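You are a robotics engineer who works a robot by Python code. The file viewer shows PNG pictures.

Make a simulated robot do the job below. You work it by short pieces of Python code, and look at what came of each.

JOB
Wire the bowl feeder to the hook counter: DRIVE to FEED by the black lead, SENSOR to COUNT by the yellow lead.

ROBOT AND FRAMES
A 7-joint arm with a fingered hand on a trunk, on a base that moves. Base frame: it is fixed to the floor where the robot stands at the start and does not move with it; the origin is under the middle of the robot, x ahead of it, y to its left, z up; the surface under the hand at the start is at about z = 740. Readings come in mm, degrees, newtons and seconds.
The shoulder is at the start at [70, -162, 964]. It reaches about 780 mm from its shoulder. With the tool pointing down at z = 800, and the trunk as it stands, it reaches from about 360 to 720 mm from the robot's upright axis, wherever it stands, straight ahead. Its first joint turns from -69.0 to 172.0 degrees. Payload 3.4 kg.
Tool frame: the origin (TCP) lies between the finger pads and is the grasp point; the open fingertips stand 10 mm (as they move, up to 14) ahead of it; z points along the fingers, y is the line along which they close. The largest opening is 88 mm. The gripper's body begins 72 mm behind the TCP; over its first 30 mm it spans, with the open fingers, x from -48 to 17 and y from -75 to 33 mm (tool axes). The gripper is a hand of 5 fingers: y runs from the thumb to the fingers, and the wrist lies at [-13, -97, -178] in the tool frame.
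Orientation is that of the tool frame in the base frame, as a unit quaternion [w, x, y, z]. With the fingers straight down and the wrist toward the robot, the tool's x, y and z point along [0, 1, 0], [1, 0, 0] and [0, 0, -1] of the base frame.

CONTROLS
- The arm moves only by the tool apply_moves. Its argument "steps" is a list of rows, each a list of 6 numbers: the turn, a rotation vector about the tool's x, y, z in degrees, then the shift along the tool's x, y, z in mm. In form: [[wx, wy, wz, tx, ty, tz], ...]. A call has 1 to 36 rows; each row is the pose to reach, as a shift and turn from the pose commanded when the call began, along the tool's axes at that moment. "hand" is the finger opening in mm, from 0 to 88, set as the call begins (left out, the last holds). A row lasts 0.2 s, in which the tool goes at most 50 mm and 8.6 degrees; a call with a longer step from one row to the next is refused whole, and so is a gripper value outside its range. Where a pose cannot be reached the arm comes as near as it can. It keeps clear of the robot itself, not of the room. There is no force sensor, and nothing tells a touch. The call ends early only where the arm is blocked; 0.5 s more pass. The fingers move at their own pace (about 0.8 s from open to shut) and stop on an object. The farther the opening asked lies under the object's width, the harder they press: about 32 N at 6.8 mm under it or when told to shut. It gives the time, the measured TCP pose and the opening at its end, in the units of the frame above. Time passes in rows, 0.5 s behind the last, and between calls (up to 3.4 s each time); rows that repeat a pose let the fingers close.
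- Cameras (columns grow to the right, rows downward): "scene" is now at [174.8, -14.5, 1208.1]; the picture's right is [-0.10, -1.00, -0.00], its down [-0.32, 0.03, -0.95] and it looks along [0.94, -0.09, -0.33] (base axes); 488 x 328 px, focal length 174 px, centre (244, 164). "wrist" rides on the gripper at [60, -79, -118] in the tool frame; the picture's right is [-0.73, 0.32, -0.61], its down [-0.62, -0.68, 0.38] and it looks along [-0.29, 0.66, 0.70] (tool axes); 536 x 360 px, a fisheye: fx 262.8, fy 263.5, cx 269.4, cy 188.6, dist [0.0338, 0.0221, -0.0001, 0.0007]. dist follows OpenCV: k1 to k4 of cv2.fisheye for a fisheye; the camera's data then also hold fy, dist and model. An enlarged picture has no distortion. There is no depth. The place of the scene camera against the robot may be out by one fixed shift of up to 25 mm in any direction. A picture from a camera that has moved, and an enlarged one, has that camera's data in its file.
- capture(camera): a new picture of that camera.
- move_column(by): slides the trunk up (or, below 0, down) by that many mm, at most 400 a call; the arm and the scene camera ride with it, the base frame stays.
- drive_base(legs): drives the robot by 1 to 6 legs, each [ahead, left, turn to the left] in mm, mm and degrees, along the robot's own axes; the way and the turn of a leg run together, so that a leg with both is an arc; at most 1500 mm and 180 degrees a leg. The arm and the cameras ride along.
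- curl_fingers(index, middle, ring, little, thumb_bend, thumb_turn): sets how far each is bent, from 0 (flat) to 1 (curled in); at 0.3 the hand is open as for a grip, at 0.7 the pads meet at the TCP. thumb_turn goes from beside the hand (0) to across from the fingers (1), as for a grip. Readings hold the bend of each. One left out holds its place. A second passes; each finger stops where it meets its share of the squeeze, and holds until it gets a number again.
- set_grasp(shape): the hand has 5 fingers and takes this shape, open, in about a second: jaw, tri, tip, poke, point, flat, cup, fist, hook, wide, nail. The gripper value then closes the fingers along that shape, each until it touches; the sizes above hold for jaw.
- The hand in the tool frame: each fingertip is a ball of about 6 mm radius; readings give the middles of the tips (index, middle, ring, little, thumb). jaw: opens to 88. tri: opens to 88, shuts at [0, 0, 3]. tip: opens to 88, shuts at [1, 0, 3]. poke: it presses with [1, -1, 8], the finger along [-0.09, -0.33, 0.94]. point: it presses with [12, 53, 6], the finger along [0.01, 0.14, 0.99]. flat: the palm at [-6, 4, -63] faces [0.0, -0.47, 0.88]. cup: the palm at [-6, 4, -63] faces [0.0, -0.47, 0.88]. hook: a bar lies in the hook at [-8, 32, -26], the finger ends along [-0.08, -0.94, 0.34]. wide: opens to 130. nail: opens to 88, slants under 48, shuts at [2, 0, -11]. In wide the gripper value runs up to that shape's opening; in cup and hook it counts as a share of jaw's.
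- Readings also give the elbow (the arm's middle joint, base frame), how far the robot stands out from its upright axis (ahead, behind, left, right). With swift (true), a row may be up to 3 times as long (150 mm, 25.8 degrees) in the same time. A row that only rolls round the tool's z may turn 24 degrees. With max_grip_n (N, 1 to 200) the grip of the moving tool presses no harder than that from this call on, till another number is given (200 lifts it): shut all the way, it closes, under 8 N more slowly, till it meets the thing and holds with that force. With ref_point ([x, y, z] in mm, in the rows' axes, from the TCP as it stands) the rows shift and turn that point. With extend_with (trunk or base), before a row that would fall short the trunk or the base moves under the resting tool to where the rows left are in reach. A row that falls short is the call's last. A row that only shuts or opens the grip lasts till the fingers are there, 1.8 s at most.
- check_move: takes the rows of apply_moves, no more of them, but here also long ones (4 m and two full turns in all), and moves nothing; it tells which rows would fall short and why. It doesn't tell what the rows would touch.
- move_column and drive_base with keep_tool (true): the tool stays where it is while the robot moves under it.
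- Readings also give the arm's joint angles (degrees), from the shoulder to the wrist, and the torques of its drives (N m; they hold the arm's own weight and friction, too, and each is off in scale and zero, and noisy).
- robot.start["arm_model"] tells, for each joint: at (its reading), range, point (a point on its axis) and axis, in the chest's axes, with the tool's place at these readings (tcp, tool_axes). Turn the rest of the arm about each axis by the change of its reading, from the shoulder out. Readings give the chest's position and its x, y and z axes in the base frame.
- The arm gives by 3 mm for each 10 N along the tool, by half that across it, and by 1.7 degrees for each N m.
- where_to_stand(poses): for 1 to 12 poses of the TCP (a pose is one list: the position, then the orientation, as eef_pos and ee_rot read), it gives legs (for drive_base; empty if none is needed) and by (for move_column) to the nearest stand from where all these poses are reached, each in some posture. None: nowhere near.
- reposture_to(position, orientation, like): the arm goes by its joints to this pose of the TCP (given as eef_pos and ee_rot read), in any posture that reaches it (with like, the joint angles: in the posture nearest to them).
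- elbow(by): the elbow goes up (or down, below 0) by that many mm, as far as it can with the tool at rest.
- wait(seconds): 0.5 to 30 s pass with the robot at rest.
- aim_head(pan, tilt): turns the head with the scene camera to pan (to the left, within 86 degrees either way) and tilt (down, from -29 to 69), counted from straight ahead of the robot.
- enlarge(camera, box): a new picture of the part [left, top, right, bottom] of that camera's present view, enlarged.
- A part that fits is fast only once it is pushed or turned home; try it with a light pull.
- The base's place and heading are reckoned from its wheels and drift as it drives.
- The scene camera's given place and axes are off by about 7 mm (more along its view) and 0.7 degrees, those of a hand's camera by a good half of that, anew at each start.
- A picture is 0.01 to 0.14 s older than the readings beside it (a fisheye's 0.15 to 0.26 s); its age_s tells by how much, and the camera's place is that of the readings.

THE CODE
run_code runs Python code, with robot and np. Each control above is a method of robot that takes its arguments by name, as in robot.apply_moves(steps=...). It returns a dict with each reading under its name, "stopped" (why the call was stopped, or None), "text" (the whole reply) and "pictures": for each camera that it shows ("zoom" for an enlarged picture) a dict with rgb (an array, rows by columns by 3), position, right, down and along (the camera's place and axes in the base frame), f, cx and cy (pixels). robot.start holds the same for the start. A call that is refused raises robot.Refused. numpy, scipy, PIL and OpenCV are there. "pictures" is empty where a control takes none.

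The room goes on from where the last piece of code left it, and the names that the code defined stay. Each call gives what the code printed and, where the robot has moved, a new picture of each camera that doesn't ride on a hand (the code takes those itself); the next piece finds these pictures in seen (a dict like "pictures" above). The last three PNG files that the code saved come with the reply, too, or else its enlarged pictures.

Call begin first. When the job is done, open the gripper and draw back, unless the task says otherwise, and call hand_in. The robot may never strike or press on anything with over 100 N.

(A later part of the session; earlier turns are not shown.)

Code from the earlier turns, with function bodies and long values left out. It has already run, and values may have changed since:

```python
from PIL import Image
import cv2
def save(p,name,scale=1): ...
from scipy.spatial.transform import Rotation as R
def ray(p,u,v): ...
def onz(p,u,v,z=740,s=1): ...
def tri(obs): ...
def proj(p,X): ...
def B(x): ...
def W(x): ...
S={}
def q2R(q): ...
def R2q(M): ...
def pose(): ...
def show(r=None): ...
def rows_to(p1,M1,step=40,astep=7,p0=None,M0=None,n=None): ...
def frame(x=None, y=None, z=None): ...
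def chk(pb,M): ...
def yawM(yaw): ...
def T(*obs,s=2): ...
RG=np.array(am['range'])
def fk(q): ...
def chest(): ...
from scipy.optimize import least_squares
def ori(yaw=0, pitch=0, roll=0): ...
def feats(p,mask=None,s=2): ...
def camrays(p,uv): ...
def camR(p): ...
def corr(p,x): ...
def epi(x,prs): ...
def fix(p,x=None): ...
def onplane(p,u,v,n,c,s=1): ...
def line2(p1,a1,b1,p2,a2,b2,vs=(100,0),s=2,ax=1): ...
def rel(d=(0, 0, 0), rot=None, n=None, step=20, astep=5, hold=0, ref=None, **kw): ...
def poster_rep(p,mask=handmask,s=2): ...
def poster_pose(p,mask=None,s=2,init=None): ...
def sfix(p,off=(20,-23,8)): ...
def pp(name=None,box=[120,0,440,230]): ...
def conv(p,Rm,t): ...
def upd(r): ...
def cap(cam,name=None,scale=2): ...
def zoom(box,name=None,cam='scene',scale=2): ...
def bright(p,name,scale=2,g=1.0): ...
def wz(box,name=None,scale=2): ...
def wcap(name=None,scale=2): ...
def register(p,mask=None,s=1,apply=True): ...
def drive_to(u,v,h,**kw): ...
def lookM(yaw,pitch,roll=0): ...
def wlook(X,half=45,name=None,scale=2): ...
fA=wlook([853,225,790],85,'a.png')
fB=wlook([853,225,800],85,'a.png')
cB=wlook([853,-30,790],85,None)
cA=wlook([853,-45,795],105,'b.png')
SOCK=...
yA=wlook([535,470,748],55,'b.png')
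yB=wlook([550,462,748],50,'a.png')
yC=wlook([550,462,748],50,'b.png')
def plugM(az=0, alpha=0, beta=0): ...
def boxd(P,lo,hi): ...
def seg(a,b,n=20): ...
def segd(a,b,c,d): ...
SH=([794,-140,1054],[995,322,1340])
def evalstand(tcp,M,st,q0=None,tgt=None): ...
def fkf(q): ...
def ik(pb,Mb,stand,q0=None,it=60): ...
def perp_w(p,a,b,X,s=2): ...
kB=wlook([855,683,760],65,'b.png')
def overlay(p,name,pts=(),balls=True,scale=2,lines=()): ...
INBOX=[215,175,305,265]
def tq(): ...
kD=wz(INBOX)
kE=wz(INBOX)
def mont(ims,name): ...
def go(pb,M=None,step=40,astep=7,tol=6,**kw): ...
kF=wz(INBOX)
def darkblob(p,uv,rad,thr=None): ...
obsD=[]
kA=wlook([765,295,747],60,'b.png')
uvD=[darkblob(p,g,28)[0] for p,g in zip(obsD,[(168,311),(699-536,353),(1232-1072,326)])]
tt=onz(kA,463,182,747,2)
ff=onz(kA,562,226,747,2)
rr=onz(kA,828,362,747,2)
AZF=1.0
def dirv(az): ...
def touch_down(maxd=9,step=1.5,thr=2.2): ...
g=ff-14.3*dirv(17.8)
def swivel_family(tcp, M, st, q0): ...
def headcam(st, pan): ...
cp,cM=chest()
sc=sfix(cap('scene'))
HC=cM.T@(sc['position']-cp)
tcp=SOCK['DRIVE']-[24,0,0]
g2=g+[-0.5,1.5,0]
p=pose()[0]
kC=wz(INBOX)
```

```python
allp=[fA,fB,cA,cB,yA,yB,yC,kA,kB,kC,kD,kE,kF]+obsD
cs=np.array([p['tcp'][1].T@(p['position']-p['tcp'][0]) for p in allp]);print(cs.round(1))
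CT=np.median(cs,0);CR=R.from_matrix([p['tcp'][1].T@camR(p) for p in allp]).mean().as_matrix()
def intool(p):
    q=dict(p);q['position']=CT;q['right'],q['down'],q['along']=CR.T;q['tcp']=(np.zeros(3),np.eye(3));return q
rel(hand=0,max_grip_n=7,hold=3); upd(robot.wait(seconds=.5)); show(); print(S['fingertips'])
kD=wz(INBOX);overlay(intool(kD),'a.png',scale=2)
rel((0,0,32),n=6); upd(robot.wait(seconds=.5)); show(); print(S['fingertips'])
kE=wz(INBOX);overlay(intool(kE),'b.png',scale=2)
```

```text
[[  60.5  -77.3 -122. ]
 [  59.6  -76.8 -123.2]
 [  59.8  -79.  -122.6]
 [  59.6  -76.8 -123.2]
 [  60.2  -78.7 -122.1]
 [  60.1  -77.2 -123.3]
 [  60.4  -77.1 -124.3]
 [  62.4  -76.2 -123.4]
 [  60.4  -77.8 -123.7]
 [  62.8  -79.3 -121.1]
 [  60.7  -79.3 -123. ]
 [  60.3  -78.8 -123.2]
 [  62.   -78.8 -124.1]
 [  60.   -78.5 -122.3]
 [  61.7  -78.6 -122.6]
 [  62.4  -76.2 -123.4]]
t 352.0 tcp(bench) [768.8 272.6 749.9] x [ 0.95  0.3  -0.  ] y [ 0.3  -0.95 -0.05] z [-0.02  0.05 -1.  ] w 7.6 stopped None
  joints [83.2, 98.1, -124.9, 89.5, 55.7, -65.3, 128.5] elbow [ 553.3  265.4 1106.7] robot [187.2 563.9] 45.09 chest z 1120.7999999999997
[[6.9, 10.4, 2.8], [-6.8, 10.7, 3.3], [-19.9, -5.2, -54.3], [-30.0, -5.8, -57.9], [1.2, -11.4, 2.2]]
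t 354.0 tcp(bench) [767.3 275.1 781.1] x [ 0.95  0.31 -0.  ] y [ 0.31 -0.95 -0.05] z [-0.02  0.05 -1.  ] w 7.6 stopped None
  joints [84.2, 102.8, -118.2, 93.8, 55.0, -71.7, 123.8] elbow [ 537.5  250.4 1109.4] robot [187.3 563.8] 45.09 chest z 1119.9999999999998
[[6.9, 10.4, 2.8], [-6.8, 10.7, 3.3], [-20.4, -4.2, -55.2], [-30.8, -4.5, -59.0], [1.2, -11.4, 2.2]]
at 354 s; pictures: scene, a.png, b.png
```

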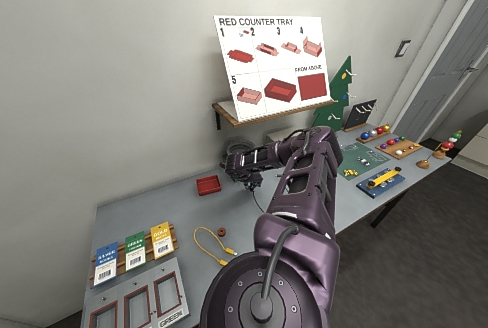

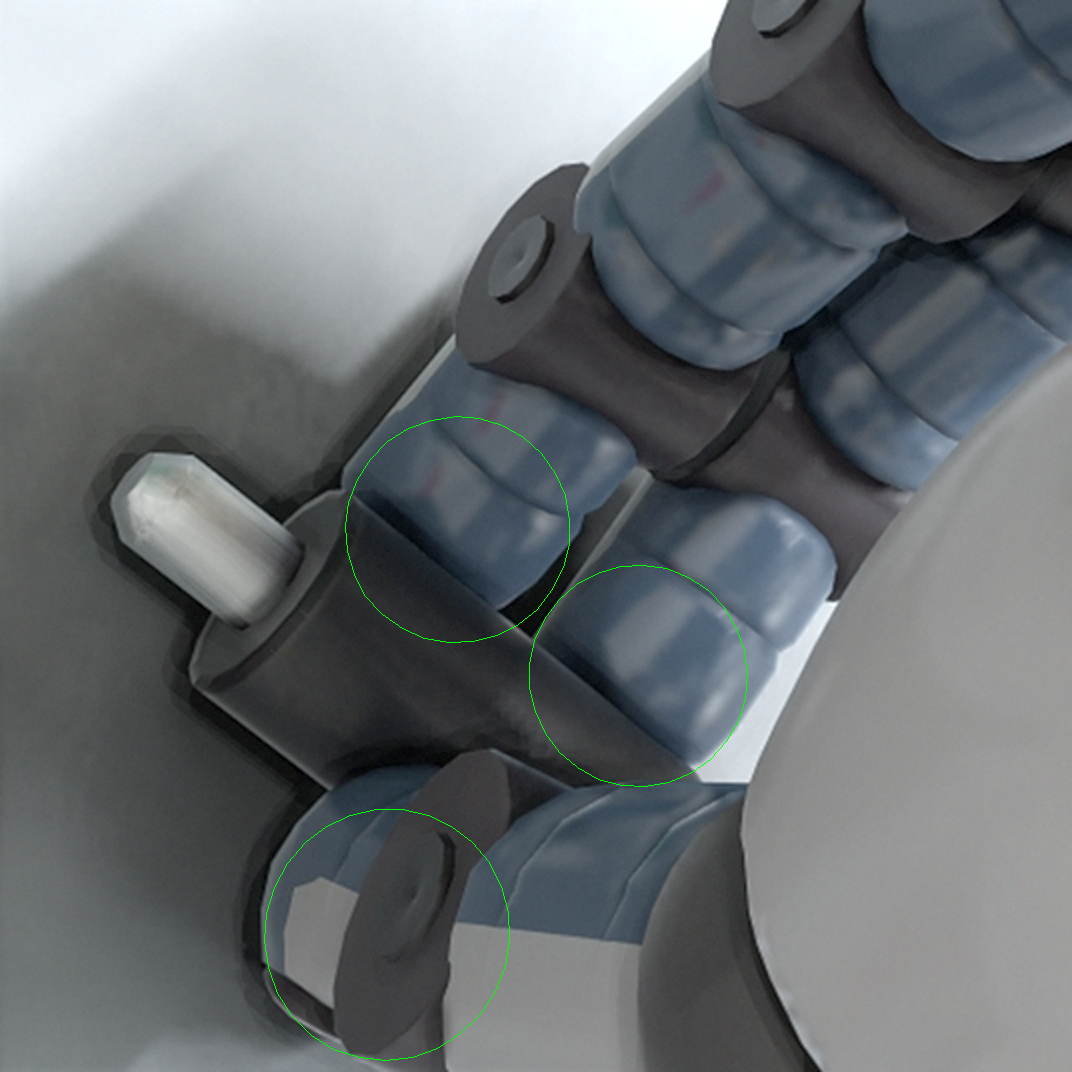

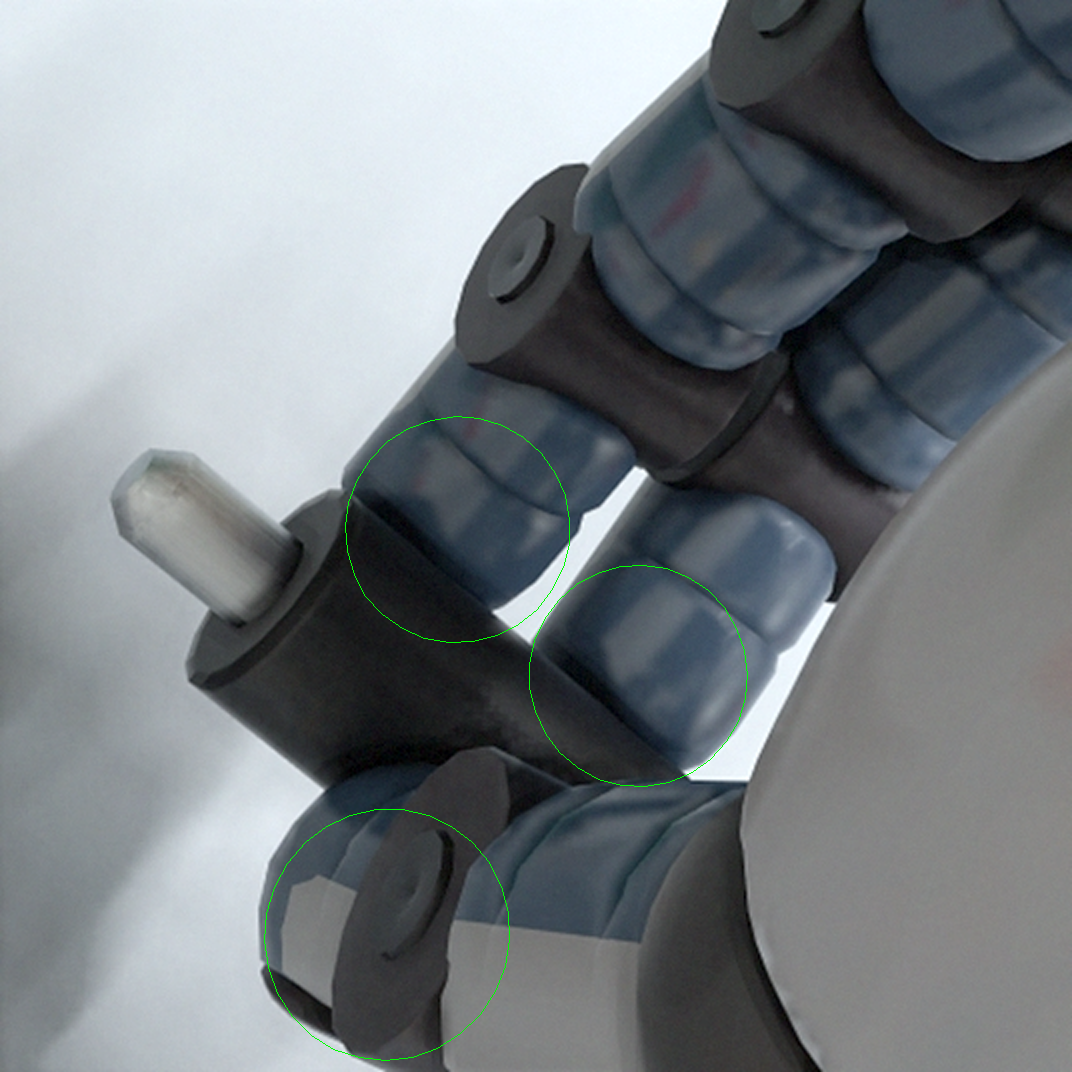

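```python
def fit_round(p,body,nose,tip,x0=(14.3,0,3.3,0,0),s=2,zprior=3.3,zs=.7):
    q=intool(p)
    rb=[ray(q,(u+.5)/s-.5,(v+.5)/s-.5) for u,v in body];rn=[ray(q,(u+.5)/s-.5,(v+.5)/s-.5) for u,v in nose];rt=ray(q,(tip[0]+.5)/s-.5,(tip[1]+.5)/s-.5)
    def f(x):
        c=x[:3];a=np.array([1,np.tan(np.radians(x[3])),np.tan(np.radians(x[4]))]);a/=np.linalg.norm(a);res=[]
        for rays,rad in((rb,5.97),(rn,2.75)):
            for o,d in rays:
                n=np.cross(a,d);n/=np.linalg.norm(n);res.append((abs((o-c)@n)-rad)/.08)
        o,d=rt;t=c+9.5*a-o;res+=list((t-d*(t@d))/.15)
        res+=[(x[2]-zprior)/zs,x[3]/5,x[4]/3]
        return res
    s_=least_squares(f,np.array(x0,float));x=s_.x;a=np.array([1,np.tan(np.radians(x[3])),np.tan(np.radians(x[4]))]);a/=np.linalg.norm(a)
    print('front',x[:3].round(2),'yaw,pitch',x[3:].round(1),'res',s_.fun.round(1));return x[:3],a
def circ(c,a,r):
    e1=np.cross(a,[0,1,0]);e1/=np.linalg.norm(e1);e2=np.cross(a,e1);return [c+r*(np.cos(t)*e1+np.sin(t)*e2) for t in np.linspace(0,6.29,40)]
pc,pa=fit_round(kE,[(352,495),(530,643),(688,778),(191,682),(320,785)],[(195,455),(280,526),(120,536),(215,612)],(139,481))
overlay(intool(kE),'a.png',[pc+9.5*pa],balls=False,lines=[circ(pc,pa,6),circ(pc,pa,2.75),circ(pc+8*pa,pa,2.75)])
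print('cam pos on table / lifted',kD['position'],kE['position'],kC['position'])
```

```text
front [14.1  0.1  2.2] yaw,pitch [2.6 1.8] res [ 1.8  1.6 -0.4  1.2  1.4 -0.7 -1.4 -0.8 -1.   0.   0.1 -0.1 -1.6  0.5
  0.6]
cam pos on table / lifted [805.2 360.8 877.5] [803.3 359.8 908.1] [805.7 361.6 876.2]
at 354 s; pictures: a.png
```

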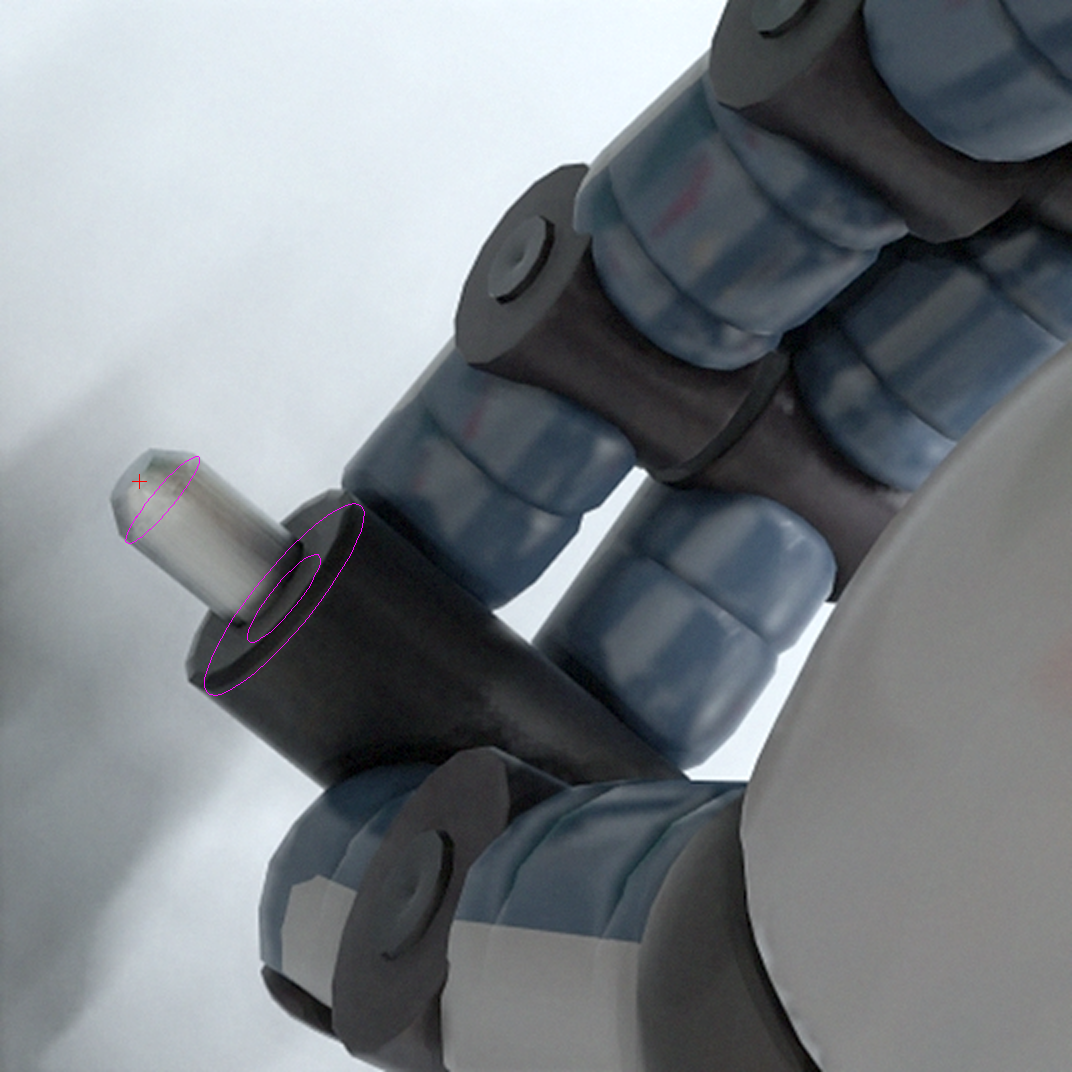

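```python
TIP=np.array([23.5,0.7,2.6])
Mi=plugM(AZF+1.5,0,3);fd=dirv(AZF)
def estpose(p=None):
    if p is None: p=fix(cap('wrist'))
    t,M=pose();Mc=camR(p)@CR.T;Mm=R.from_matrix([M,Mc]).mean().as_matrix();tc=p['position']-Mm@CT
    return (t+tc)/2,Mm,t-tc
def tipnow(p=None):
    t,M,d=estpose(p);return t+M@TIP
SOCK['DRIVE'][2]=781.
go(SOCK['DRIVE']-85*fd-Mi@TIP,Mi,step=12,astep=4); upd(robot.wait(seconds=.5)); show()
p=wlook(SOCK['DRIVE']+[0,-15,8],50,'a.png');print('tip',tipnow(p),estpose(p)[2],'cam',p['position'])
uv=darkblob(p,proj(p,SOCK['DRIVE']),35)[0];print(uv*2,onz(p,*uv,781))
obsD.append(p);uvD.append(uv)
kF=wz(INBOX);mont([kE['rgb'],kF['rgb']],'b.png')
```

```text
t 355.8 tcp(bench) [752.  266.8 784.4] x [ 1.    0.05 -0.01] y [ 0.05 -1.   -0.05] z [-0.01  0.05 -1.  ] w 7.6 stopped None
  joints [84.2, 100.7, -119.5, 90.9, 61.7, -76.5, 134.7] elbow [ 545.4  255.4 1115.7] robot [187.2 563.9] 45.09 chest z 1127.6999999999998
tip [776.4 267.  780.4] [-1.9  0.7  2.6] cam [811.6 340.2 908.8]
[450.9 794.3] [861.2 270.2 781. ]
at 356 s; pictures: scene, a.png, b.png
```

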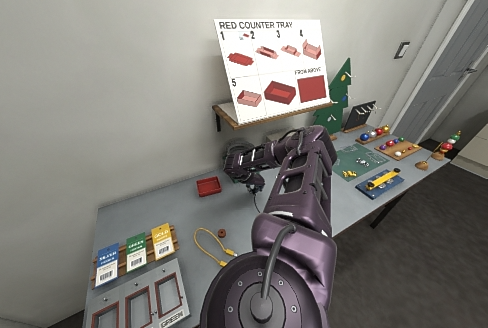

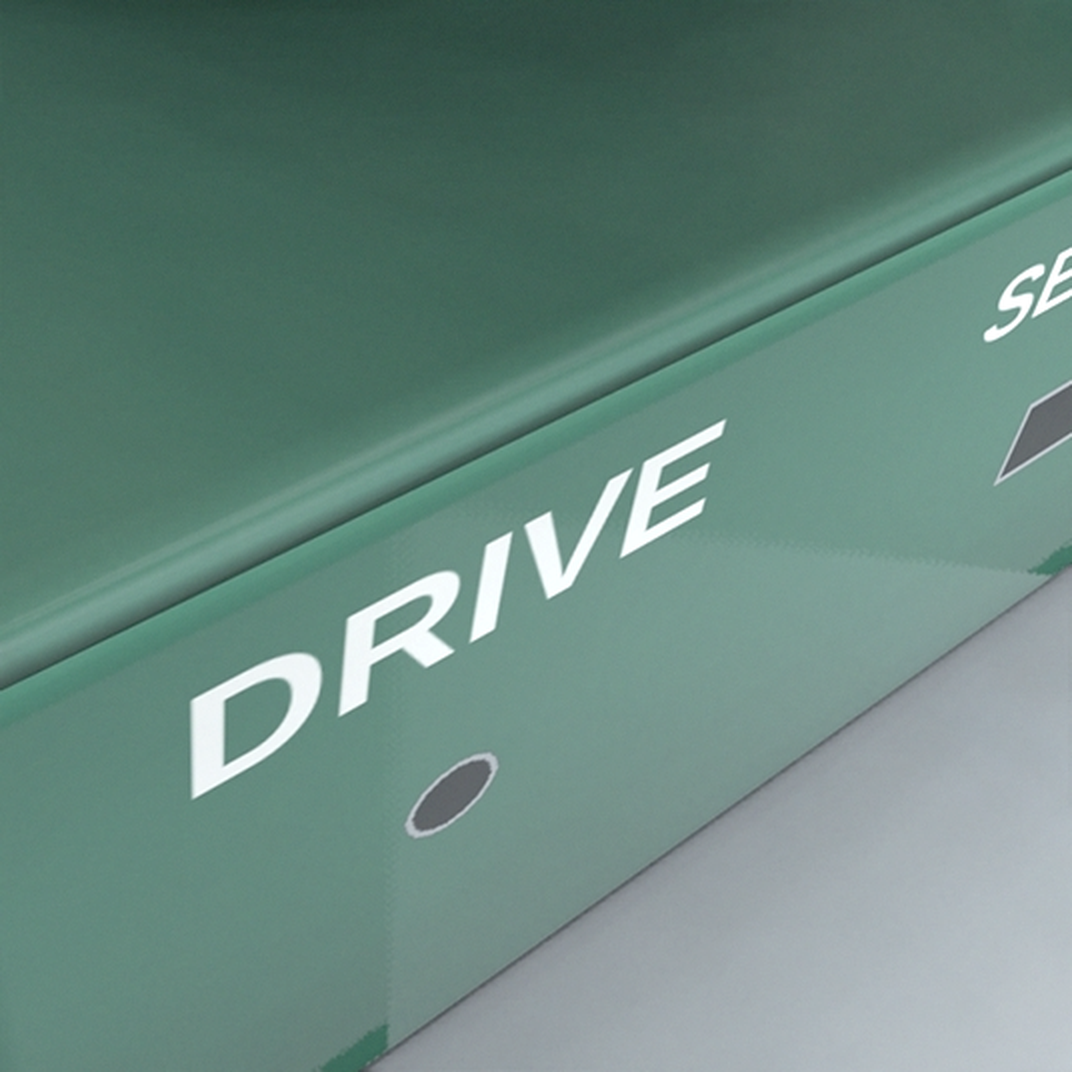

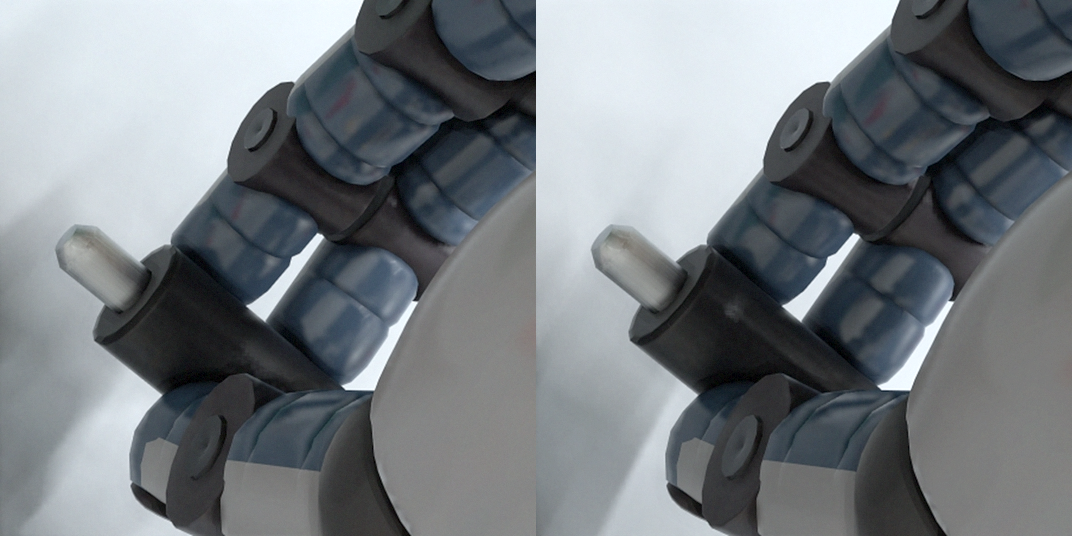

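```python
def campose(p=None):
    if p is None: p=fix(cap('wrist'))
    Mc=camR(p)@CR.T;return p['position']-Mc@CT,Mc
def tipnow(p=None):
    t,M=campose(p);return t+M@TIP
def servo_tip(X,iters=2,tol=.4,step=15):
    for i in range(iters):
        d=X-tipnow()
        if np.linalg.norm(d)<tol: break
        rel(d,step=step)
    t,M=campose();print('tip',(t+M@TIP).round(1),'err',(t+M@TIP-X).round(1),'reading',(pose()[0]+pose()[1]@TIP).round(1),'x',M[:,0].round(3).tolist(),'q',S['joint angles'])
def szoom(X,name,half=41,crop=None,up=4):
    sc=sfix(cap('scene'));uv=proj(sc,X)+SOFF
    p=sfix(zoom([uv[0]-half,uv[1]-half*.672,uv[0]+half,uv[1]+half*.672]))
    a=p['rgb']
    if crop: a=a[164-crop:164+crop,244-int(crop*1.3):244+int(crop*1.3)]
    a=(255*np.clip(a/np.percentile(a,99.7),0,1)**0.7).astype(np.uint8)
    Image.fromarray(a).resize((a.shape[1]*up,a.shape[0]*up),Image.LANCZOS).save(name);return p
SOFF=np.zeros(2)
SOCK['DRIVE']=np.array([861.4,270.3,781.])
servo_tip(SOCK['DRIVE']-35*fd,1)
szoom(SOCK['DRIVE'],'a.png',up=2)
servo_tip(SOCK['DRIVE']-6*fd,3)
szoom(SOCK['DRIVE'],'b.png',up=2)
w=wcap('c.png')
```

```text
tip [828.5 271.  783.3] err [2.1 1.3 2.3] reading [827.4 272.3 783.5] x [0.999, 0.045, 0.004] q [84.0, 92.3, -119.4, 76.7, 67.2, -73.7, 128.4]
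tip [856.4 270.5 781.7] err [1.  0.3 0.7] reading [856.3 270.9 780.5] x [0.999, 0.045, 0.004] q [82.3, 86.7, -120.1, 66.4, 72.0, -70.5, 123.6]
at 359 s; pictures: scene, a.png, b.png, c.png
```

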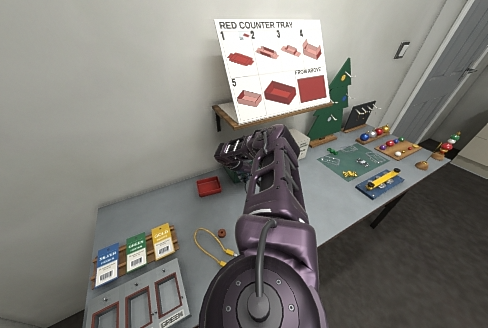

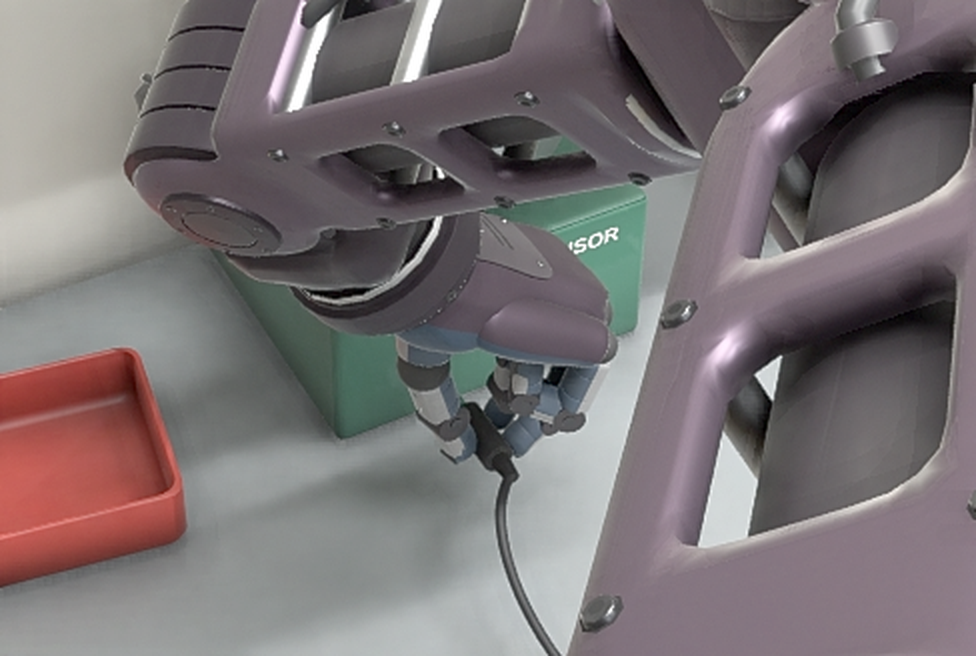

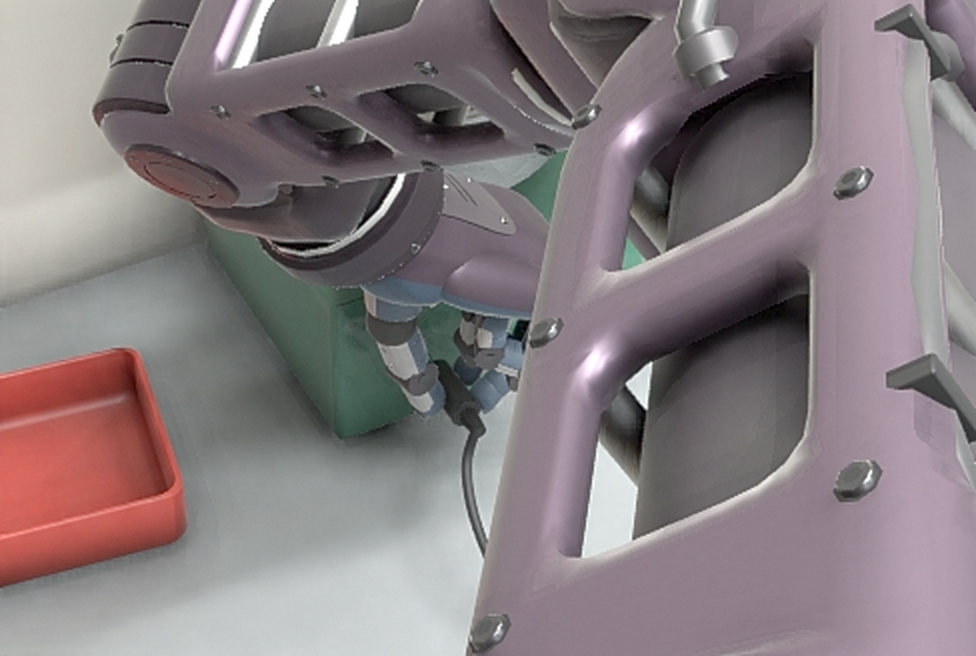

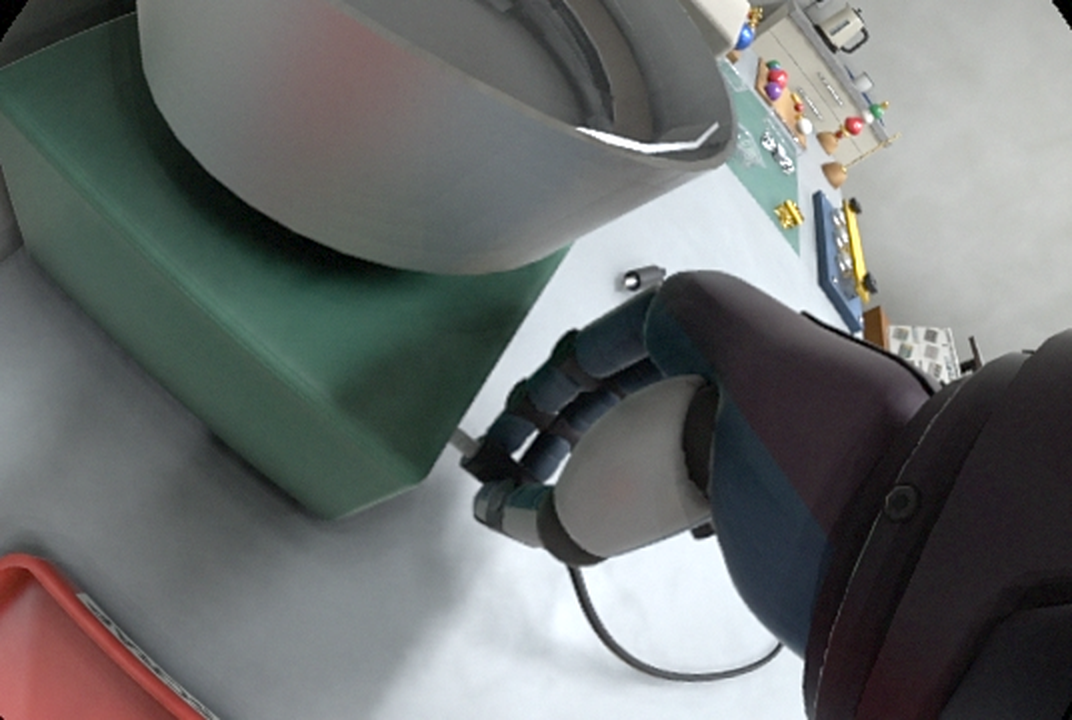

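```python
def wrench(dt):
    # tool force (bench frame) that the surroundings put on the hand, from a torque change
    cp,cM=chest();p,M,pts,axs=fkf(np.array(S['joint angles']));J=np.cross(axs,p-pts)/1000
    Wt=1/np.array([.45,.5,.3,.35,.1,.1,.06]);f=np.linalg.lstsq(J*Wt[:,None],-dt*Wt,rcond=None)[0];return cM@f
szoom(SOCK['DRIVE']+[-10,0,-10],'a.png',crop=70,up=6)
t0=tq();ims=[wz(INBOX)['rgb']]
for i in range(3):
    rel(3*fd+([0,-.2,-.5] if i==0 else 0),n=2);p=wz(INBOX);ims.append(p['rgb'])
    print((tipnow(p)-SOCK['DRIVE']).round(1),'F',wrench(tq()-t0).round(1),S['fingertips'][0],S['fingertips'][1],S['fingertips'][4])
mont([a[::1,::1] for a in ims[1:]],'b.png')
szoom(SOCK['DRIVE']+[-10,0,-10],'c.png',crop=70,up=6)
```

```text
[-1.1  0.6  0.6] F [-0.1  0.2  0.9] [6.9, 10.4, 2.8] [-6.8, 10.7, 3.3] [1.2, -11.4, 2.2]
[ 0.7  0.  -0.5] F [-1.2 -0.5  1.6] [6.9, 10.4, 2.8] [-7.5, 9.0, 3.0] [0.7, -9.7, 2.9]
[3.2 0.6 0.5] F [-1.9 -1.3 -1.7] [6.9, 10.4, 2.8] [-7.5, 9.0, 3.0] [0.7, -9.7, 2.9]
at 362 s; pictures: scene, a.png, b.png, c.png
```

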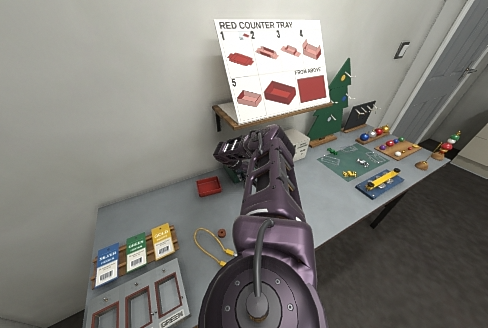

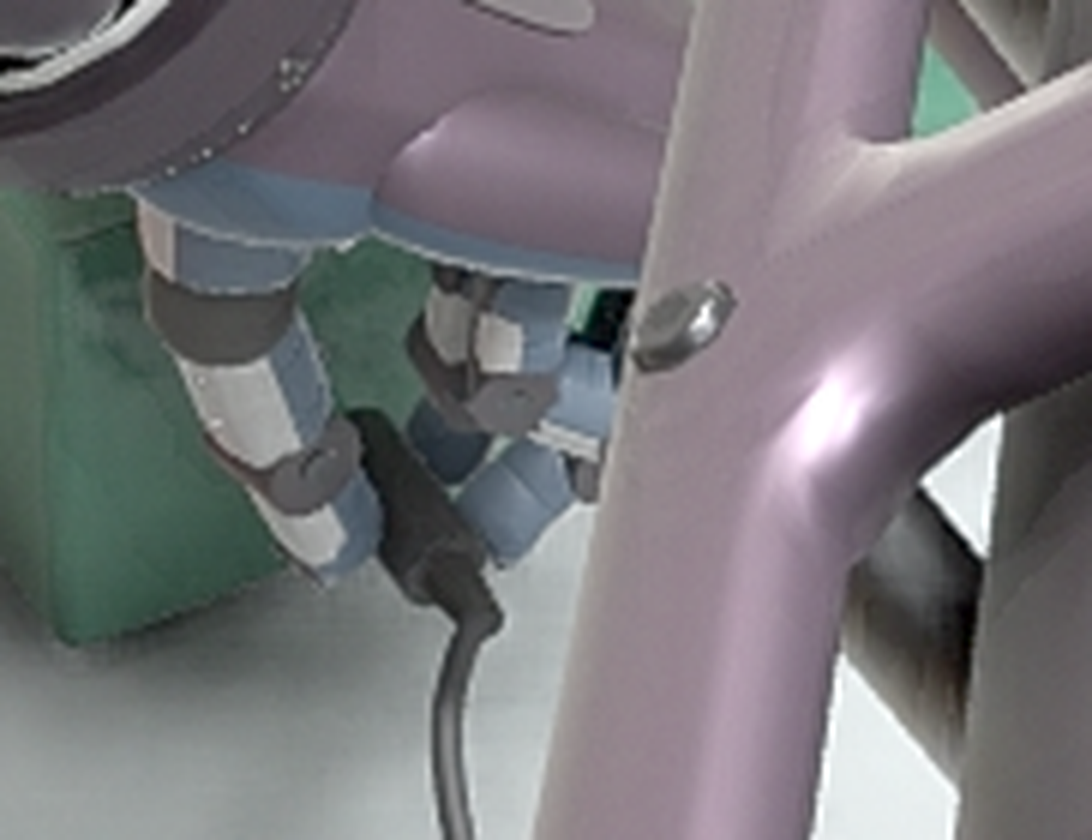

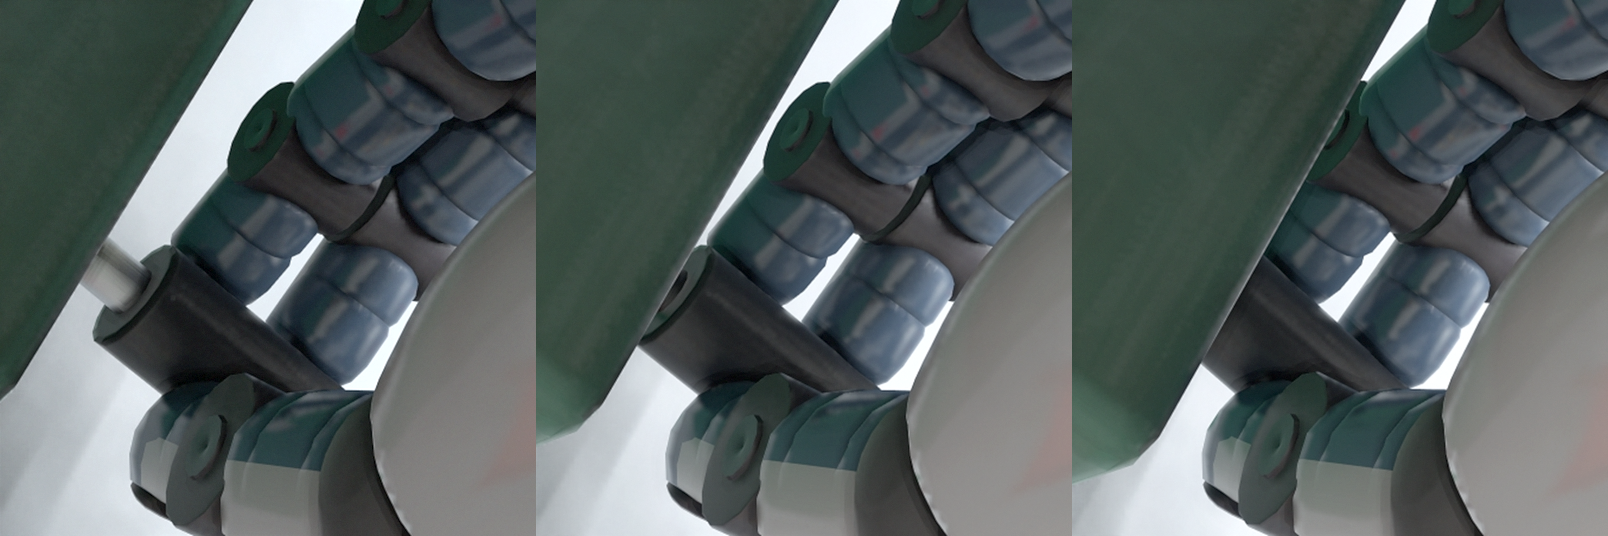

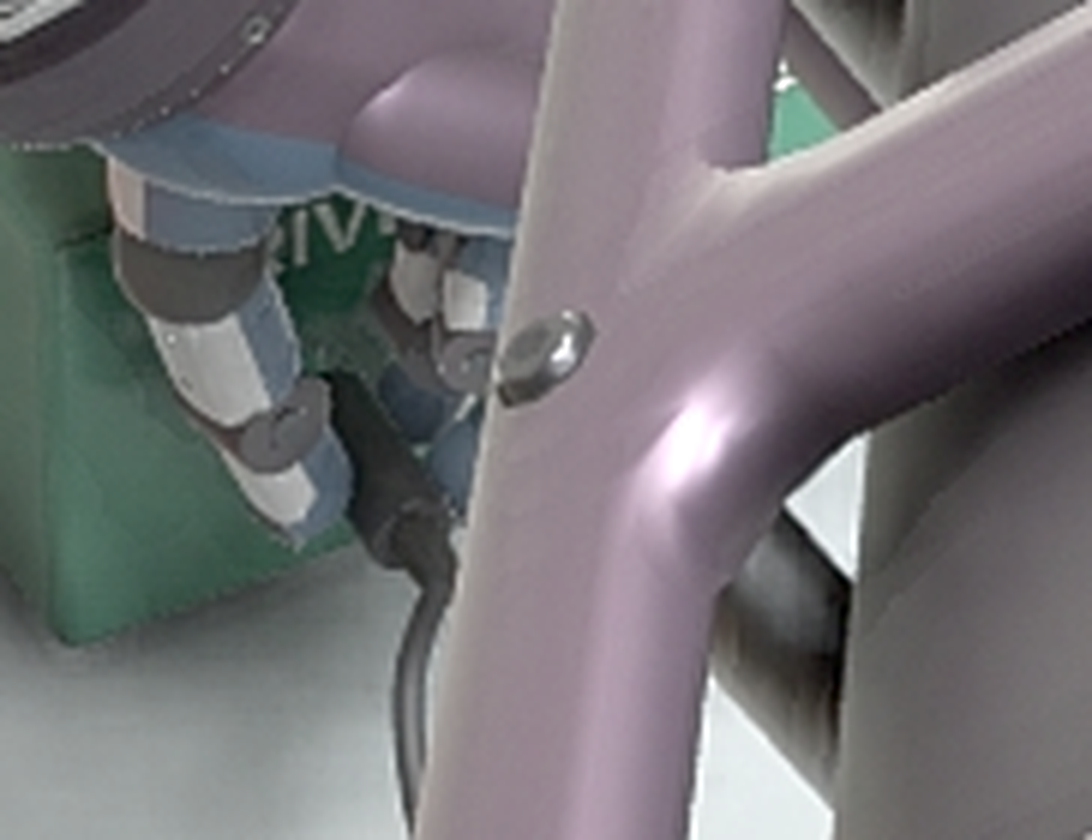

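```python
rel(hand=0,max_grip_n=12)
ims=[]
for i in range(3):
    rel(2*fd,n=2);p=wz(INBOX);ims.append(p['rgb'])
    print((tipnow(p)-SOCK['DRIVE']).round(1),'F',wrench(tq()-t0).round(1),S['fingertips'][0],S['fingertips'][1],S['fingertips'][4])
mont(ims,'b.png')
szoom(SOCK['DRIVE']+[-10,0,-10],'c.png',crop=70,up=6)
```

```text
[ 4.2  0.1 -0.9] F [-4.4  0.1  1.3] [6.7, 9.3, 2.5] [-7.5, 9.0, 3.0] [-0.4, -9.5, 2.2]
[ 6.2 -0.  -1.3] F [-5.9 -0.3  1.5] [6.7, 9.3, 2.5] [-7.5, 9.0, 3.0] [-0.4, -9.5, 2.2]
[ 8.4 -0.7 -0.5] F [-8.3  0.3  0.6] [6.9, 8.4, 3.2] [-7.5, 9.0, 3.0] [-0.6, -9.6, 1.8]
at 364 s; pictures: scene, b.png, c.png
```

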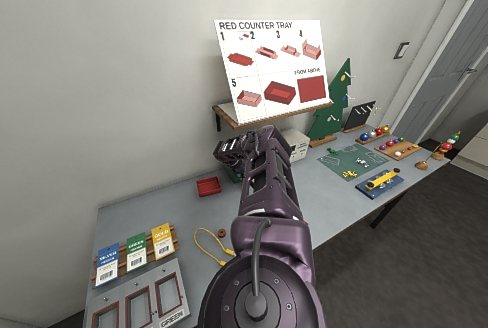

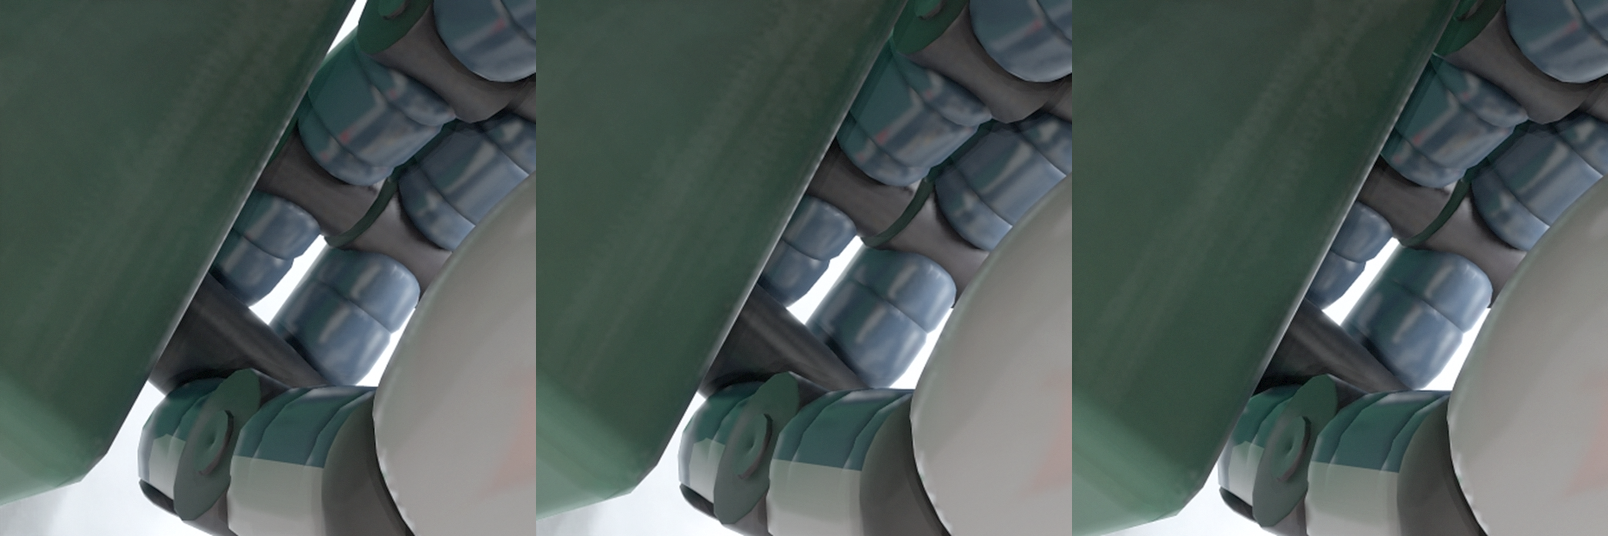

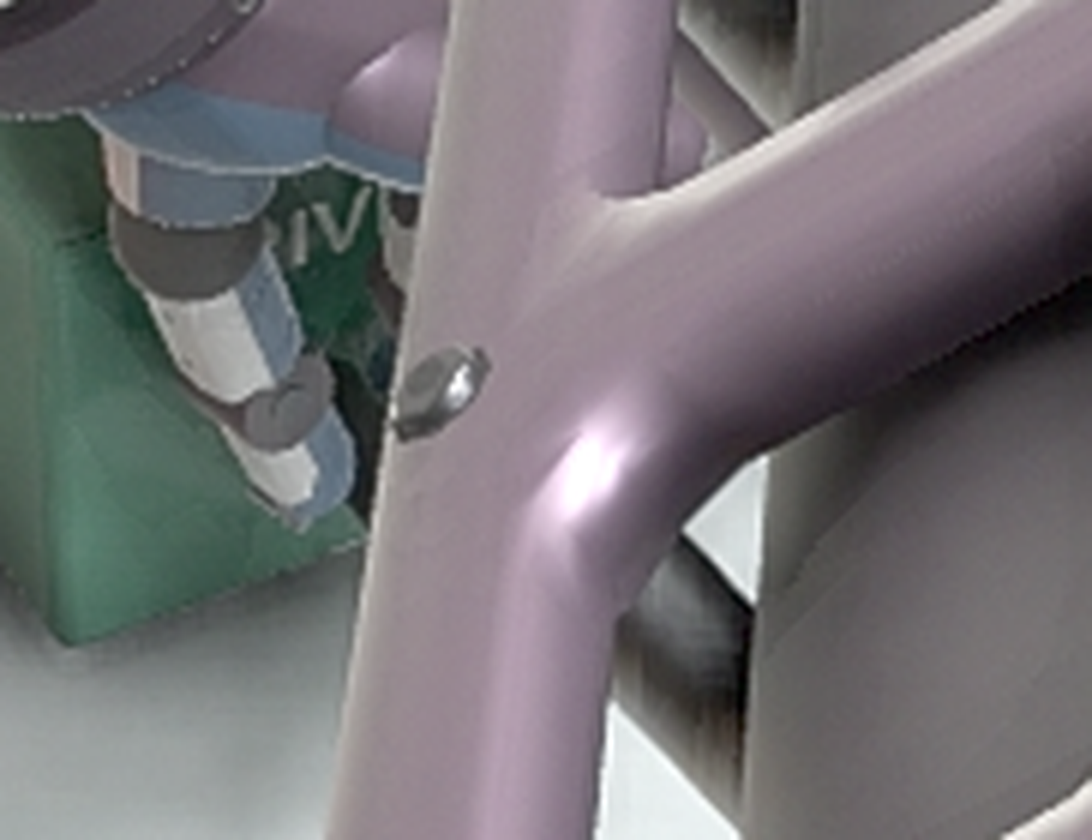

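```python
rel(2*fd,n=2);p=wz(INBOX)
print((tipnow(p)-SOCK['DRIVE']).round(1),'F',wrench(tq()-t0).round(1),S['fingertips'][0],S['fingertips'][1],S['fingertips'][4])
rel(-2.5*fd,n=1)
rel(hand=22)
rel(-4*fd+[0,0,22],n=4)
rel(-55*fd+[0,0,0],n=4); upd(robot.wait(seconds=.5)); show()
p=wlook(SOCK['DRIVE']-12*fd,45,'a.png'); print(p['position'])
overlay(p,'b.png',[SOCK['DRIVE'],SOCK['DRIVE']-26*fd],balls=False,lines=[circ(SOCK['DRIVE'],fd,6),circ(SOCK['DRIVE']-26*fd,fd,6)])
```

```text
[ 8.5  0.2 -0.8] F [-9.6 -0.9  0.4] [6.9, 8.4, 3.2] [-9.4, 8.4, 2.6] [-0.6, -9.6, 1.8]
t 369.8 tcp(bench) [787.6 269.3 805.8] x [1.   0.04 0.  ] y [ 0.04 -1.   -0.05] z [-0.    0.05 -1.  ] w 21.2 stopped None
  joints [84.4, 97.7, -114.5, 84.0, 63.9, -79.2, 128.7] elbow [ 557.2  269.7 1117.6] robot [187.2 563.9] 45.09 chest z 1128.7999999999997
[846.1 342.9 933.4]
at 370 s; pictures: scene, a.png, b.png
```

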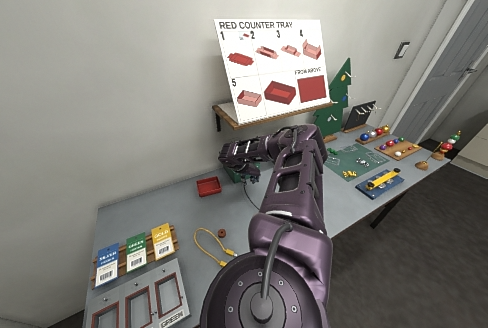

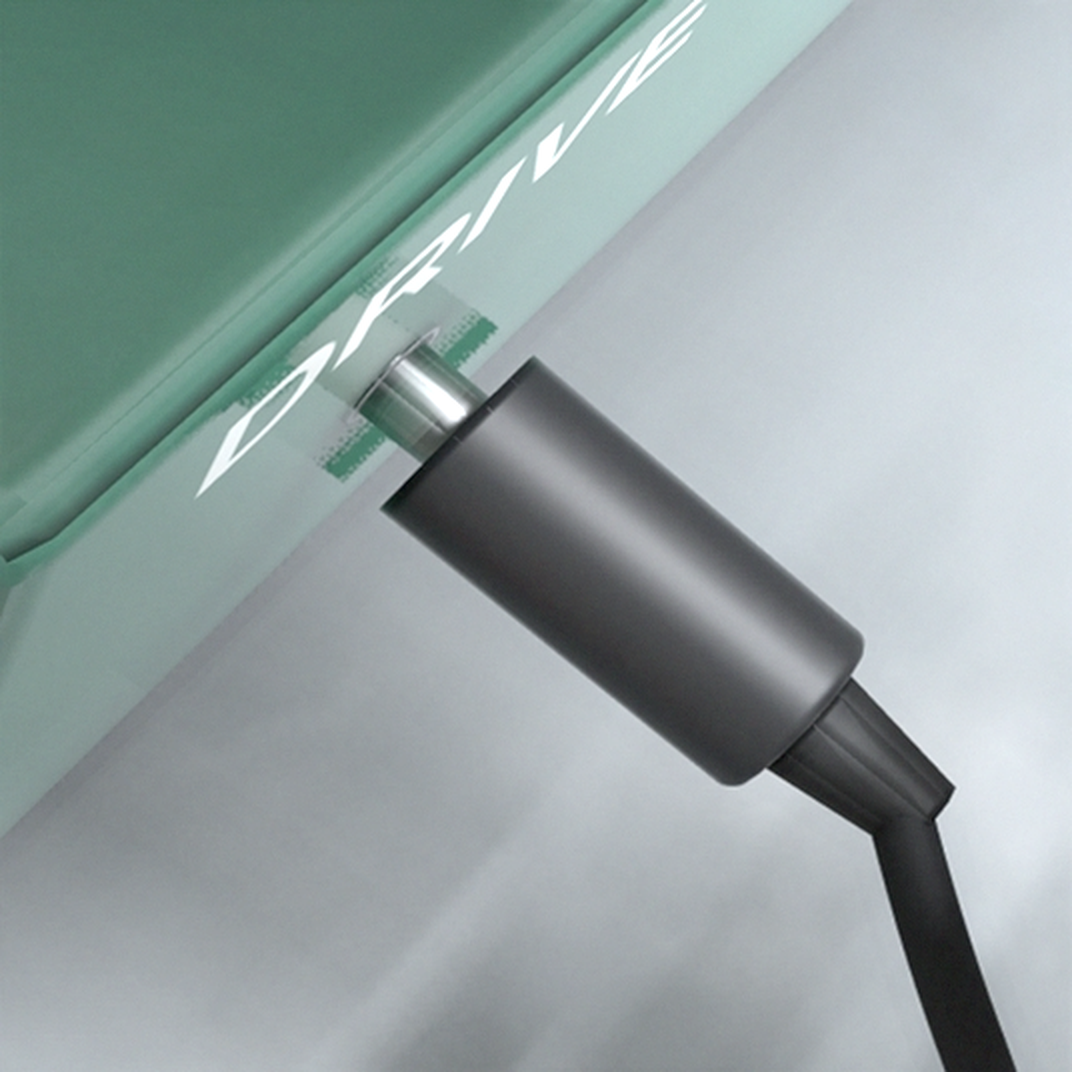

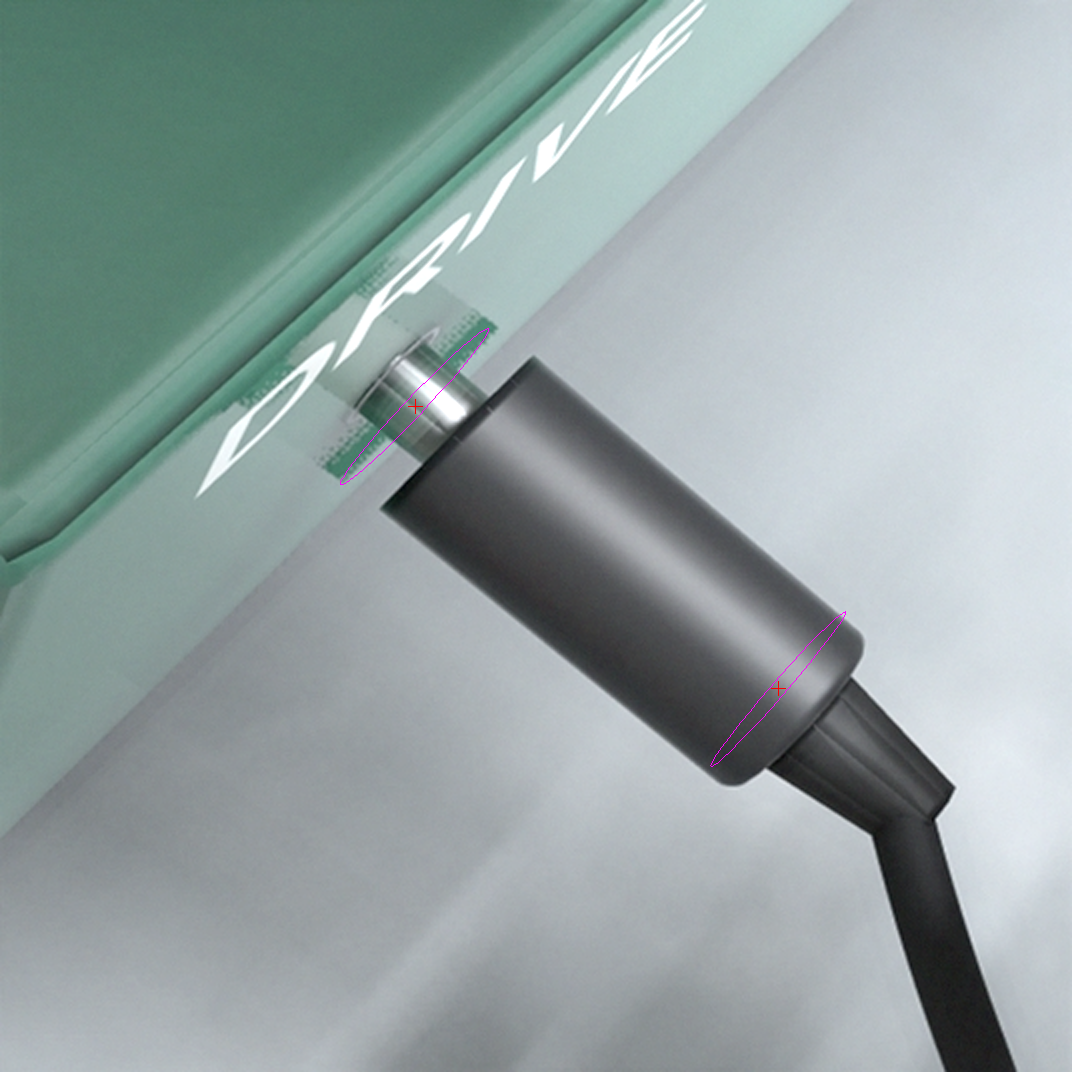

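```python
def servo_tcp(X,iters=2,tol=.6,step=15):
    for i in range(iters):
        d=X-campose()[0]
        if np.linalg.norm(d)<tol: break
        rel(d,step=step)
    t,M=campose();print('tcp',t.round(1),'err',(t-X).round(1),'q',S['joint angles'])
fr=onz(p,458,432,781,2);print(fr)
gp=np.array([fr[0],270.3,781])-16.5*fd
servo_tcp(gp+[0,0,20],1); servo_tcp(gp+[0,0,0.3],2)
upd(robot.wait(seconds=.5));t0=tq();ims=[wz(INBOX)['rgb']]
rel(hand=0,max_grip_n=25,hold=2);ims.append(wz(INBOX)['rgb']);print('F',wrench(tq()-t0).round(1),S['fingertips'][0],S['fingertips'][1],S['fingertips'][4])
u0=campose()[0]
for i in range(4):
    rel(2*fd,n=2);p=wz(INBOX)
    Fw=wrench(tq()-t0);print((campose(p)[0]-u0).round(1),'F',Fw.round(1),S['fingertips'][0],S['fingertips'][1],S['fingertips'][4])
ims.append(p['rgb']);mont(ims,'a.png')
```

```text
[858.7 269.9 781. ]
tcp [841.3 270.7 800.4] err [-0.9  0.7 -0.6] q [82.2, 86.6, -115.9, 64.4, 71.5, -73.7, 120.3]
tcp [841.3 270.2 780.8] err [-0.9  0.2 -0.5] q [78.6, 84.6, -117.3, 62.2, 73.9, -69.5, 121.5]
F [-0.2  0.5  1.4] [7.6, 9.1, 4.2] [-8.5, 9.1, 2.8] [-0.3, -9.0, 2.3]
[ 1.6 -1.4  0.4] F [-4.7  1.1  0.5] [6.3, 9.2, 3.6] [-8.5, 9.1, 2.8] [-1.2, -8.7, 2.1]
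[ 1.  -1.2 -0.2] F [-6.3  1.5  0.3] [6.3, 9.2, 3.6] [-8.5, 9.1, 2.8] [-1.2, -8.7, 2.1]
[ 2.4 -2.5  0.9] F [-9.8  1.4 -1. ] [5.8, 9.3, 2.4] [-8.5, 9.1, 2.8] [-1.6, -9.0, 2.3]
[ 2.7 -2.4  0.5] F [-11.4   0.3  -3.9] [6.1, 7.4, 2.2] [-8.5, 9.1, 2.8] [-3.0, -9.3, 1.4]
at 377 s; pictures: scene, a.png
```

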